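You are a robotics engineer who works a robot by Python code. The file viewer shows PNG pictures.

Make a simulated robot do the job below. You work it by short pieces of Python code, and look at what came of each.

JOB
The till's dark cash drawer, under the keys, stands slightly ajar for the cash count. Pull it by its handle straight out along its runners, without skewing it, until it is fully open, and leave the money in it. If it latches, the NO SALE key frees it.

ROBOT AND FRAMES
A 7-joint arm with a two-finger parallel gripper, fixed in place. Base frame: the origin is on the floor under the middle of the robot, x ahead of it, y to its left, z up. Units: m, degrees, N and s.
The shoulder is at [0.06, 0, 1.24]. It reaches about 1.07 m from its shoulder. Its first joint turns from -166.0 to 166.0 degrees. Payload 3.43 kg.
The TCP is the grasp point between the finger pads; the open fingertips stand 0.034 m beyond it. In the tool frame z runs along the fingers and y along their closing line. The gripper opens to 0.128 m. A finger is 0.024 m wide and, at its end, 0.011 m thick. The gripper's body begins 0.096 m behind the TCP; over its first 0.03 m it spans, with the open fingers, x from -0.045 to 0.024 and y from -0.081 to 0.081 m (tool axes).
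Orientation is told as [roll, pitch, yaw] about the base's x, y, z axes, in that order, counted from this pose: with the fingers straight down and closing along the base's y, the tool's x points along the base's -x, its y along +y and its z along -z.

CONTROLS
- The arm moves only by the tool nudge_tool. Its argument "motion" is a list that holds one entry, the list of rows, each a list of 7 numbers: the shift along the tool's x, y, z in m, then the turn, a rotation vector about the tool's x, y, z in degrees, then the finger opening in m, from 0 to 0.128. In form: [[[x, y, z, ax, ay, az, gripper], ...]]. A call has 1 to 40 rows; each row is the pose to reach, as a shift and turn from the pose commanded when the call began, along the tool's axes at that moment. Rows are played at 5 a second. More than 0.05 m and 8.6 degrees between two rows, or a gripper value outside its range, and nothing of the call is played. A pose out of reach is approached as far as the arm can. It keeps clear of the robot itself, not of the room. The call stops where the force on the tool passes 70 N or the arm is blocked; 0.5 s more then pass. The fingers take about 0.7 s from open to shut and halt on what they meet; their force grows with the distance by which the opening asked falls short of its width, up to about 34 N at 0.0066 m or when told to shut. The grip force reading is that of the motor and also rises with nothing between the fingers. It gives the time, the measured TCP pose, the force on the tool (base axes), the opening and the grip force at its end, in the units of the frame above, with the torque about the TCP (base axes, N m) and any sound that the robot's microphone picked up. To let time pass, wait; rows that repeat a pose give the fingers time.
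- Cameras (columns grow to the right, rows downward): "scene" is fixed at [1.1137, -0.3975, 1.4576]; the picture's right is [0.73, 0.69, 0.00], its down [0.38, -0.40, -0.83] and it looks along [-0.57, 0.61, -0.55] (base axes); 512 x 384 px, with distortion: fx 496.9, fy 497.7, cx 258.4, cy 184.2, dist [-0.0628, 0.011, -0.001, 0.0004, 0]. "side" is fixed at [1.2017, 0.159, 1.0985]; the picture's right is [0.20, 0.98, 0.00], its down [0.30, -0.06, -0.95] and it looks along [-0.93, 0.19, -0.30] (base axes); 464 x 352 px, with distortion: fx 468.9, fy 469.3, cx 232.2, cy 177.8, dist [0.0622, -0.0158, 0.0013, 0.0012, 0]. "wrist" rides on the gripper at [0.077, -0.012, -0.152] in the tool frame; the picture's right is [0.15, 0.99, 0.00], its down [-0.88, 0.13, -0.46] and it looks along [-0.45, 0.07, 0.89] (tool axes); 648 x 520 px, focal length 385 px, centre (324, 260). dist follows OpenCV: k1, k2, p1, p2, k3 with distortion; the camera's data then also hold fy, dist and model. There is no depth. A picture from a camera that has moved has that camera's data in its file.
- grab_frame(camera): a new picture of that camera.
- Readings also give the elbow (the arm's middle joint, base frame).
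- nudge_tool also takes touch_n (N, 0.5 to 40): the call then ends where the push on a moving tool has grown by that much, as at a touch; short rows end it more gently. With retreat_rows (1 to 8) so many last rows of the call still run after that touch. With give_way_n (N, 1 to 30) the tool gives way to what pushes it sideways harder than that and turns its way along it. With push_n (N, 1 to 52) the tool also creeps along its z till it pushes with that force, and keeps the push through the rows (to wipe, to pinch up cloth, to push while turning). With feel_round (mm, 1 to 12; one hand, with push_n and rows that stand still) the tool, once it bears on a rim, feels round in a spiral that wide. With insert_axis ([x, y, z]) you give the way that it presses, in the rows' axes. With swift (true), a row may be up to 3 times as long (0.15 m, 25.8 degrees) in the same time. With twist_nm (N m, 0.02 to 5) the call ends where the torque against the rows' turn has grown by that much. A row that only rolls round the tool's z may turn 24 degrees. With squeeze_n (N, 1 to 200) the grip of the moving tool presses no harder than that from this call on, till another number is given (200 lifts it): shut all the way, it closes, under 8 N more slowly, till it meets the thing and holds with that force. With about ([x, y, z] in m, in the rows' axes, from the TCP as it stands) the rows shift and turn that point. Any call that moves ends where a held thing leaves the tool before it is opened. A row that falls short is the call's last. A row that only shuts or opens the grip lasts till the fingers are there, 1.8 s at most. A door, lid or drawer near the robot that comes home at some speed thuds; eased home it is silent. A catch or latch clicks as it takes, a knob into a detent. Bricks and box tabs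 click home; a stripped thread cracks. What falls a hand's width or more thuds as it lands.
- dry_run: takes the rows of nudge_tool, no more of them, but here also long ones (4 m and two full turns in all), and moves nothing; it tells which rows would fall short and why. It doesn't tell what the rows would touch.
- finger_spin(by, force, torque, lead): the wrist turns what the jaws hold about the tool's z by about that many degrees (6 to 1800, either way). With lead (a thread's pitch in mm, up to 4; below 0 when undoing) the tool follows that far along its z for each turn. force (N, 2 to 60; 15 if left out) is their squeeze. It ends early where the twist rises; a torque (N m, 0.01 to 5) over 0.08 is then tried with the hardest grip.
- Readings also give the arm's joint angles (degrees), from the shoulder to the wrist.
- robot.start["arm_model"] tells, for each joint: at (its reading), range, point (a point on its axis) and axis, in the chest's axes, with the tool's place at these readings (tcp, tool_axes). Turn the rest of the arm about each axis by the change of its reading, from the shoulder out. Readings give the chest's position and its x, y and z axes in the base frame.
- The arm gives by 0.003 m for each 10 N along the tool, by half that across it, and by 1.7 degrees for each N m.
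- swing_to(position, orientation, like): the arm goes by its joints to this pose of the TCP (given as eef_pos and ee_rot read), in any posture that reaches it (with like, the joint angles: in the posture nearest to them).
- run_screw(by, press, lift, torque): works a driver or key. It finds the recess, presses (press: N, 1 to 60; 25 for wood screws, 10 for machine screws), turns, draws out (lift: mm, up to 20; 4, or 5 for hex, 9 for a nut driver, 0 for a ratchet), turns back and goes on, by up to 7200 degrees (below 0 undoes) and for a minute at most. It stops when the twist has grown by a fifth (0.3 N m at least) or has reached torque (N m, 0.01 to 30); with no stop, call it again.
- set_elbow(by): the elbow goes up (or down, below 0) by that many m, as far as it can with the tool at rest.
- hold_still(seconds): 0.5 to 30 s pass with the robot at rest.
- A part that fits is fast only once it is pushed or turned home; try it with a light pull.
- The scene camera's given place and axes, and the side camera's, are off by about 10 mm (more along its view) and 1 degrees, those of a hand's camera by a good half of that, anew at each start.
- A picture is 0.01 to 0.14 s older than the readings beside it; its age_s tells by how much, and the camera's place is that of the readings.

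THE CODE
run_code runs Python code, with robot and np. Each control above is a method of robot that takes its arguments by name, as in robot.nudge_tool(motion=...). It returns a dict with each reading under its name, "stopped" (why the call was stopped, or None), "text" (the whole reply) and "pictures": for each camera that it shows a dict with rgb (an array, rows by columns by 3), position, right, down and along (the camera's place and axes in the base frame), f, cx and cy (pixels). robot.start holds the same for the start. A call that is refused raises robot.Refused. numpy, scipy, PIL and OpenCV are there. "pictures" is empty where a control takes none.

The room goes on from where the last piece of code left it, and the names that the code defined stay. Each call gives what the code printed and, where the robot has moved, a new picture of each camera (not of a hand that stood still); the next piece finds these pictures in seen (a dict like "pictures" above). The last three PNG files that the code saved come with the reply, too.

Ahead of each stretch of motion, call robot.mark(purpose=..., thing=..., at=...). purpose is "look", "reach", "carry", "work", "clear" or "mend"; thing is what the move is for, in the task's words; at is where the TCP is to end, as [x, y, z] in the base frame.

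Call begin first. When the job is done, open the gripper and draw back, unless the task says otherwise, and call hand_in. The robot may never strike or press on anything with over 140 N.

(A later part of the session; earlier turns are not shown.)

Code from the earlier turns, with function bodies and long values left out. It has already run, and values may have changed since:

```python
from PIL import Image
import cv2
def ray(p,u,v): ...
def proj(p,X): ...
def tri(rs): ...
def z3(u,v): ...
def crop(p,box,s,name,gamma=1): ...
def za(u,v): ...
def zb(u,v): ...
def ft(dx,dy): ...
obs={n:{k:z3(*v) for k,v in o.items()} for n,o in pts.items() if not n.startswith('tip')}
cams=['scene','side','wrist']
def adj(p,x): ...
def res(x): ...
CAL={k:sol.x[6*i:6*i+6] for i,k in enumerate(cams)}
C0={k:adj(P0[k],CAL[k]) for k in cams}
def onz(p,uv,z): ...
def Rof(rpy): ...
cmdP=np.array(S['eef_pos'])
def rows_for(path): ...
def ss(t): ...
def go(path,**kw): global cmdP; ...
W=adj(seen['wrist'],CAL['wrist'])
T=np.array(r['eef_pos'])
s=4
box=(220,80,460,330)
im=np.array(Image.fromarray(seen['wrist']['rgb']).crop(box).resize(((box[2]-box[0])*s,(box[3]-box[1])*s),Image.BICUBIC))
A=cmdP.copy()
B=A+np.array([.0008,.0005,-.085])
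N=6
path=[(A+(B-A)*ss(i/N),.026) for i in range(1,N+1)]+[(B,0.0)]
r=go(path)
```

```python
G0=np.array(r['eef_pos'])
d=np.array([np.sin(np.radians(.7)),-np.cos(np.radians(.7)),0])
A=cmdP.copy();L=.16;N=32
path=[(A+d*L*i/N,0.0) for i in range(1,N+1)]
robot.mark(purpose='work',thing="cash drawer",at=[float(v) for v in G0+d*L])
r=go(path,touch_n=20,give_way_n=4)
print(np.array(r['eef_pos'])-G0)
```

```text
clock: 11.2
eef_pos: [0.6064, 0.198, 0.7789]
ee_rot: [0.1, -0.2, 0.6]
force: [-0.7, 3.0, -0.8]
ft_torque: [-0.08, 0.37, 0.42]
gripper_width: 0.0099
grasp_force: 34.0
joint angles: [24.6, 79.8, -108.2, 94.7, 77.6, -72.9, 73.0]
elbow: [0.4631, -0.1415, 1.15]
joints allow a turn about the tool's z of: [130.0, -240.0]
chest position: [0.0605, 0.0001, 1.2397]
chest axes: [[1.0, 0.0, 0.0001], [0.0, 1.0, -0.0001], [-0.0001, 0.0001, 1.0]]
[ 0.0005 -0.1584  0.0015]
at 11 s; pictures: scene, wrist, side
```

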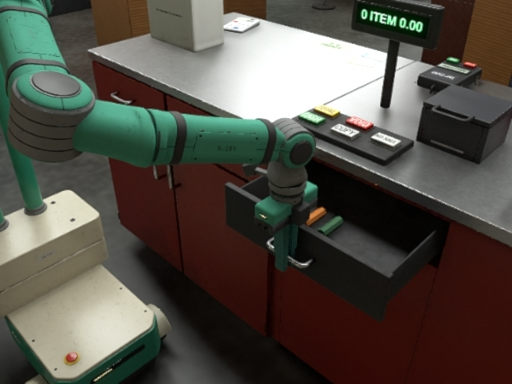

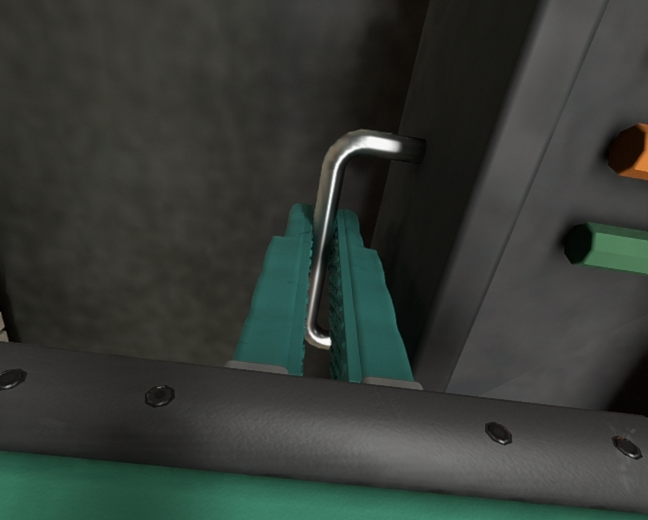

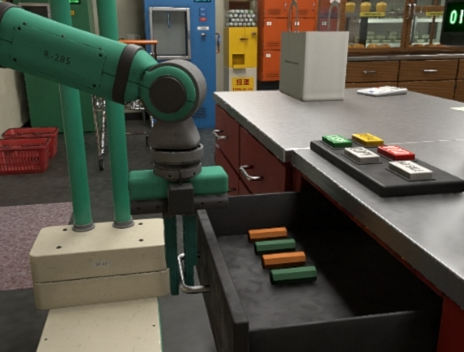

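```python
G1=np.array(r['eef_pos'])
A=cmdP.copy();L=.16;N=32
path=[(A+d*L*i/N,0.0) for i in range(1,N+1)]
robot.mark(purpose='work',thing="cash drawer",at=[float(v) for v in G1+d*L])
r=go(path,touch_n=12,give_way_n=4)
print(np.array(r['eef_pos'])-G0)
```

```text
clock: 16.2
eef_pos: [0.6051, 0.0946, 0.7791]
ee_rot: [0.4, -0.3, 0.8]
force: [1.2, 0.8, 1.6]
ft_torque: [-0.02, 0.38, 0.09]
gripper_width: 0.0099
grasp_force: 34.3
joint angles: [37.3, 79.8, -109.2, 99.9, 75.9, -72.7, 65.7]
elbow: [0.4213, -0.2283, 1.1493]
joints allow a turn about the tool's z of: [130.0, -240.0]
chest position: [0.0606, 0.0, 1.2397]
chest axes: [[1.0, 0.0, 0.0], [0.0, 1.0, 0.0], [0.0, 0.0, 1.0]]
stopped in row 23: the force on the tool changed by as much as was asked; the commanded pose now lies on the row's line, as far along as the tool got
[-0.0008 -0.2618  0.0017]
at 16 s; pictures: scene, wrist, side
```

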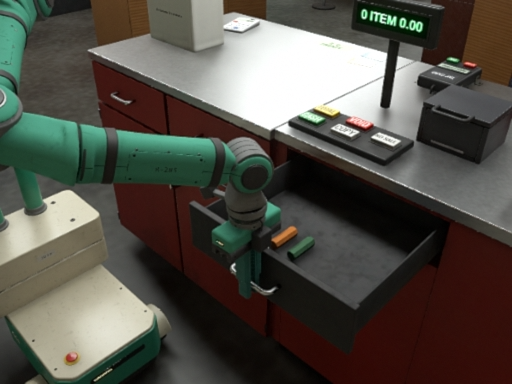

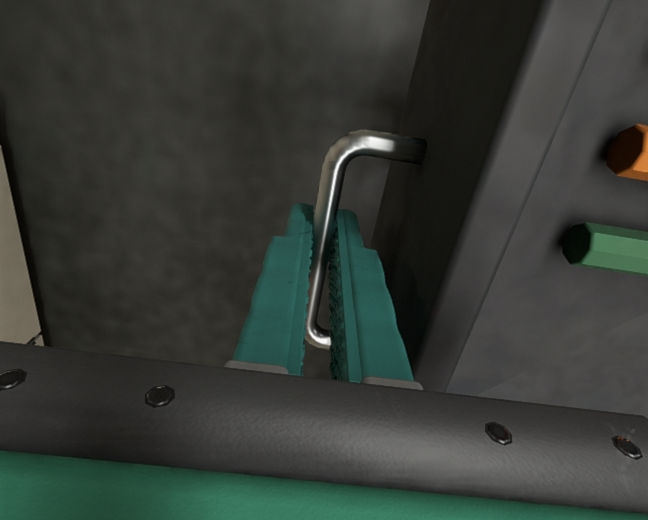

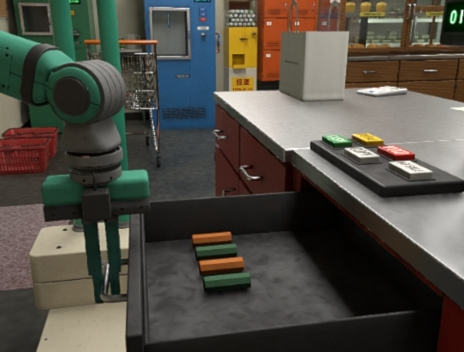

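```python
crop(seen['scene'],(180,120,470,360),5,'a.png',.5)
crop(seen['side'],(90,160,464,352),4,'b.png',.5)
print(onz(C0['scene'],(360,311),.8275))
```

```text
[0.8289 0.1323 0.8275]
at 16 s; pictures: a.png, b.png
```

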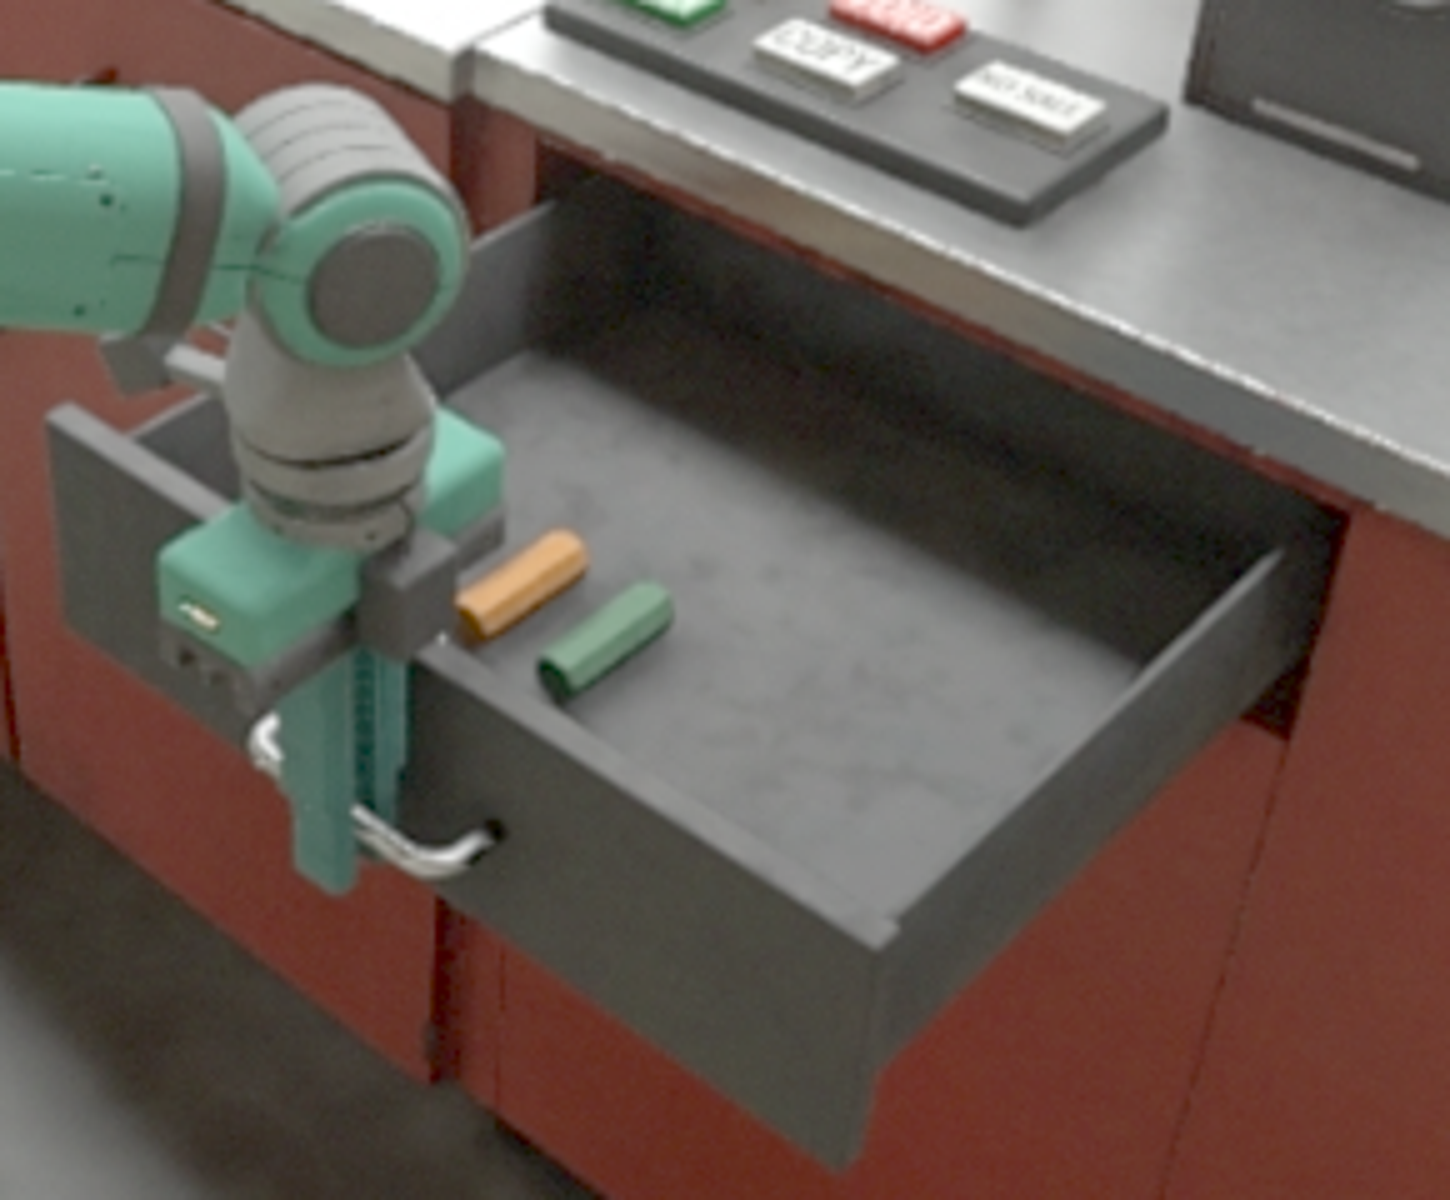

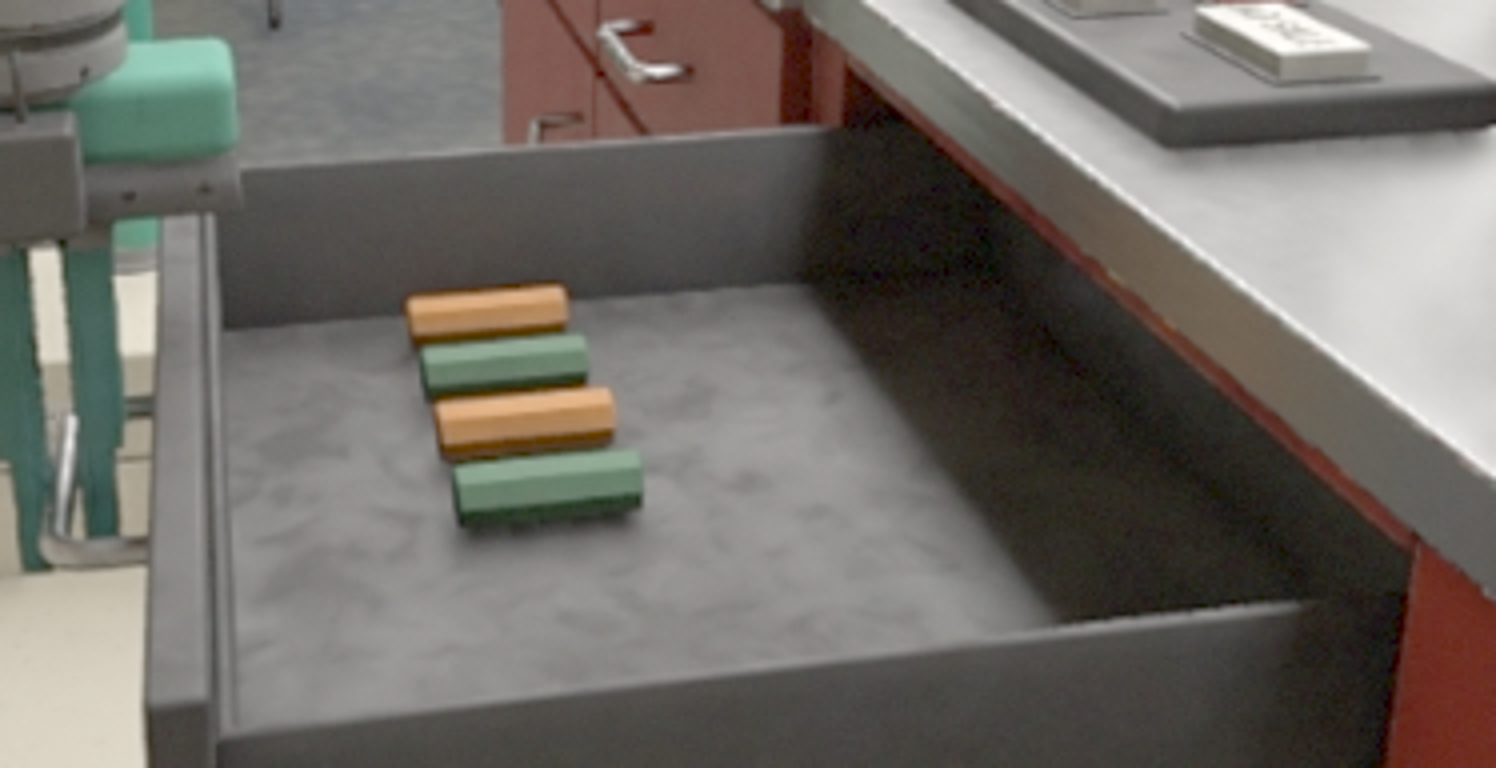

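```python
G2=np.array(r['eef_pos'])
A=cmdP.copy()
path=[(A+d*.001*i,0.0) for i in range(1,5)]
robot.mark(purpose='work',thing="cash drawer",at=[float(v) for v in G2+d*.004])
r=go(path,touch_n=22)
print(np.array(r['eef_pos'])-G2)
```

```text
clock: 17.2
eef_pos: [0.6051, 0.0946, 0.7791]
ee_rot: [0.5, -0.3, 0.8]
force: [2.7, 12.6, 0.2]
ft_torque: [-0.07, 0.09, -0.04]
gripper_width: 0.0099
grasp_force: 34.1
joint angles: [37.3, 79.8, -109.2, 100.0, 75.9, -72.7, 65.6]
elbow: [0.4187, -0.2287, 1.1506]
joints allow a turn about the tool's z of: [130.0, -240.0]
chest position: [0.0607, 0.0003, 1.2397]
chest axes: [[1.0, 0.0, -0.0001], [0.0, 1.0, -0.0002], [0.0001, 0.0002, 1.0]]
[0. 0. 0.]
at 17 s; pictures: scene, wrist, side
```

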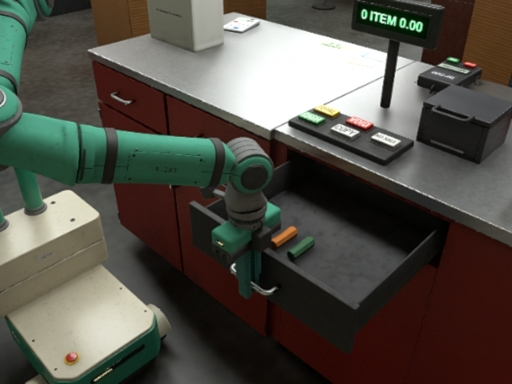

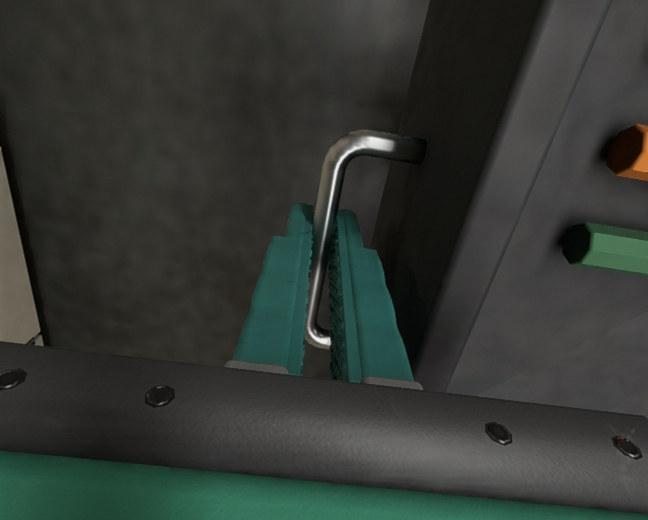

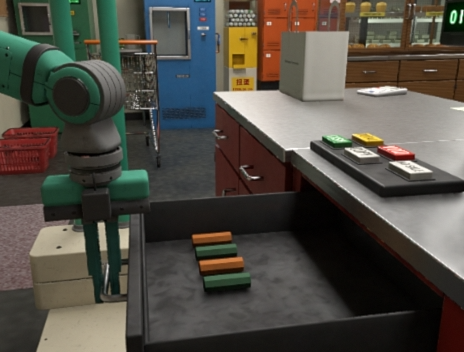

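```python
cmdR=Rof([.3,-.2,.7])
A=cmdP.copy()+[0,.001,0]
path=[(A,.028)]
N=10
for i in range(1,N+1):
    h=.19*ss(i/N)
    k=ss((h-.07)/.12)
    path.append((A+[0,-.05*k,h],.028+.1*float(np.clip((h-.10)/.085,0,1))))
robot.mark(purpose='clear',thing="cash drawer's handle",at=[float(v) for v in path[-1][0]])
r=go(path)
p=robot.grab_frame(camera='scene')['pictures']['scene']
crop(p,(180,120,470,360),5,'a.png',.5)
```

```text
clock: 19.8
eef_pos: [0.6046, 0.0415, 0.9678]
ee_rot: [0.7, -0.4, 0.9]
force: [-0.4, -1.3, -0.4]
ft_torque: [-0.03, 0.04, 0.0]
gripper_width: 0.1276
grasp_force: 0.2
joint angles: [45.8, 93.7, -95.9, 108.6, 91.6, -82.5, 61.7]
elbow: [0.3927, -0.2796, 1.2648]
joints allow a turn about the tool's z of: [110.0, -230.0]
chest position: [0.0605, -0.0001, 1.2397]
chest axes: [[1.0, 0.0, 0.0001], [0.0, 1.0, 0.0], [-0.0001, 0.0, 1.0]]
at 20 s; pictures: scene, wrist, side, a.png
```

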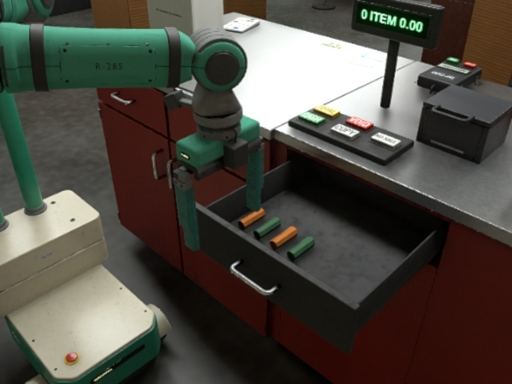

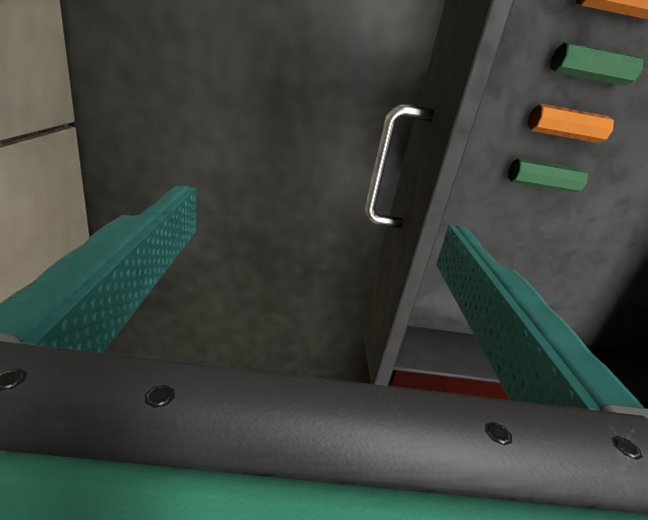

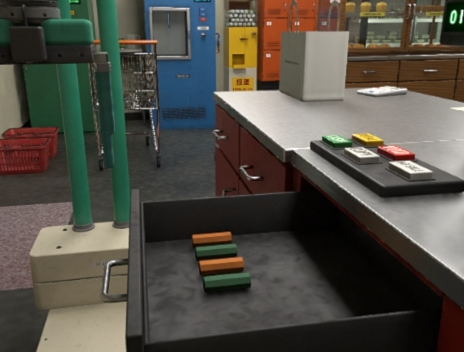

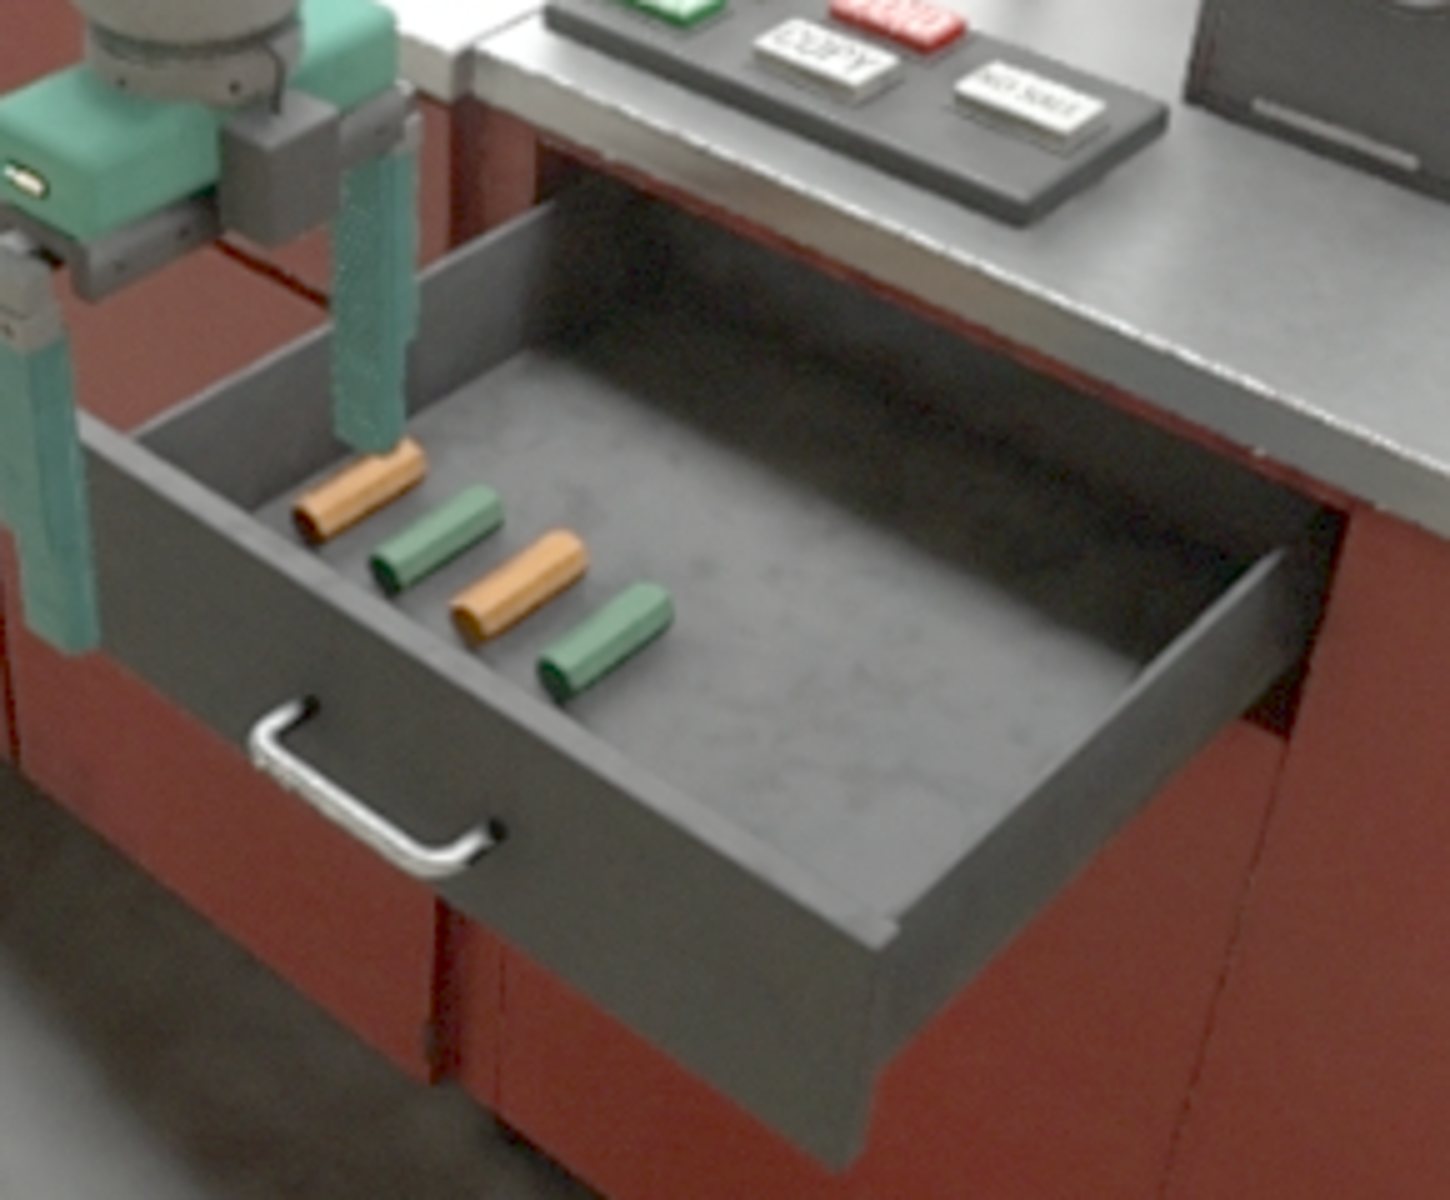

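Request:
hand_in()

```text
Handed in.
```

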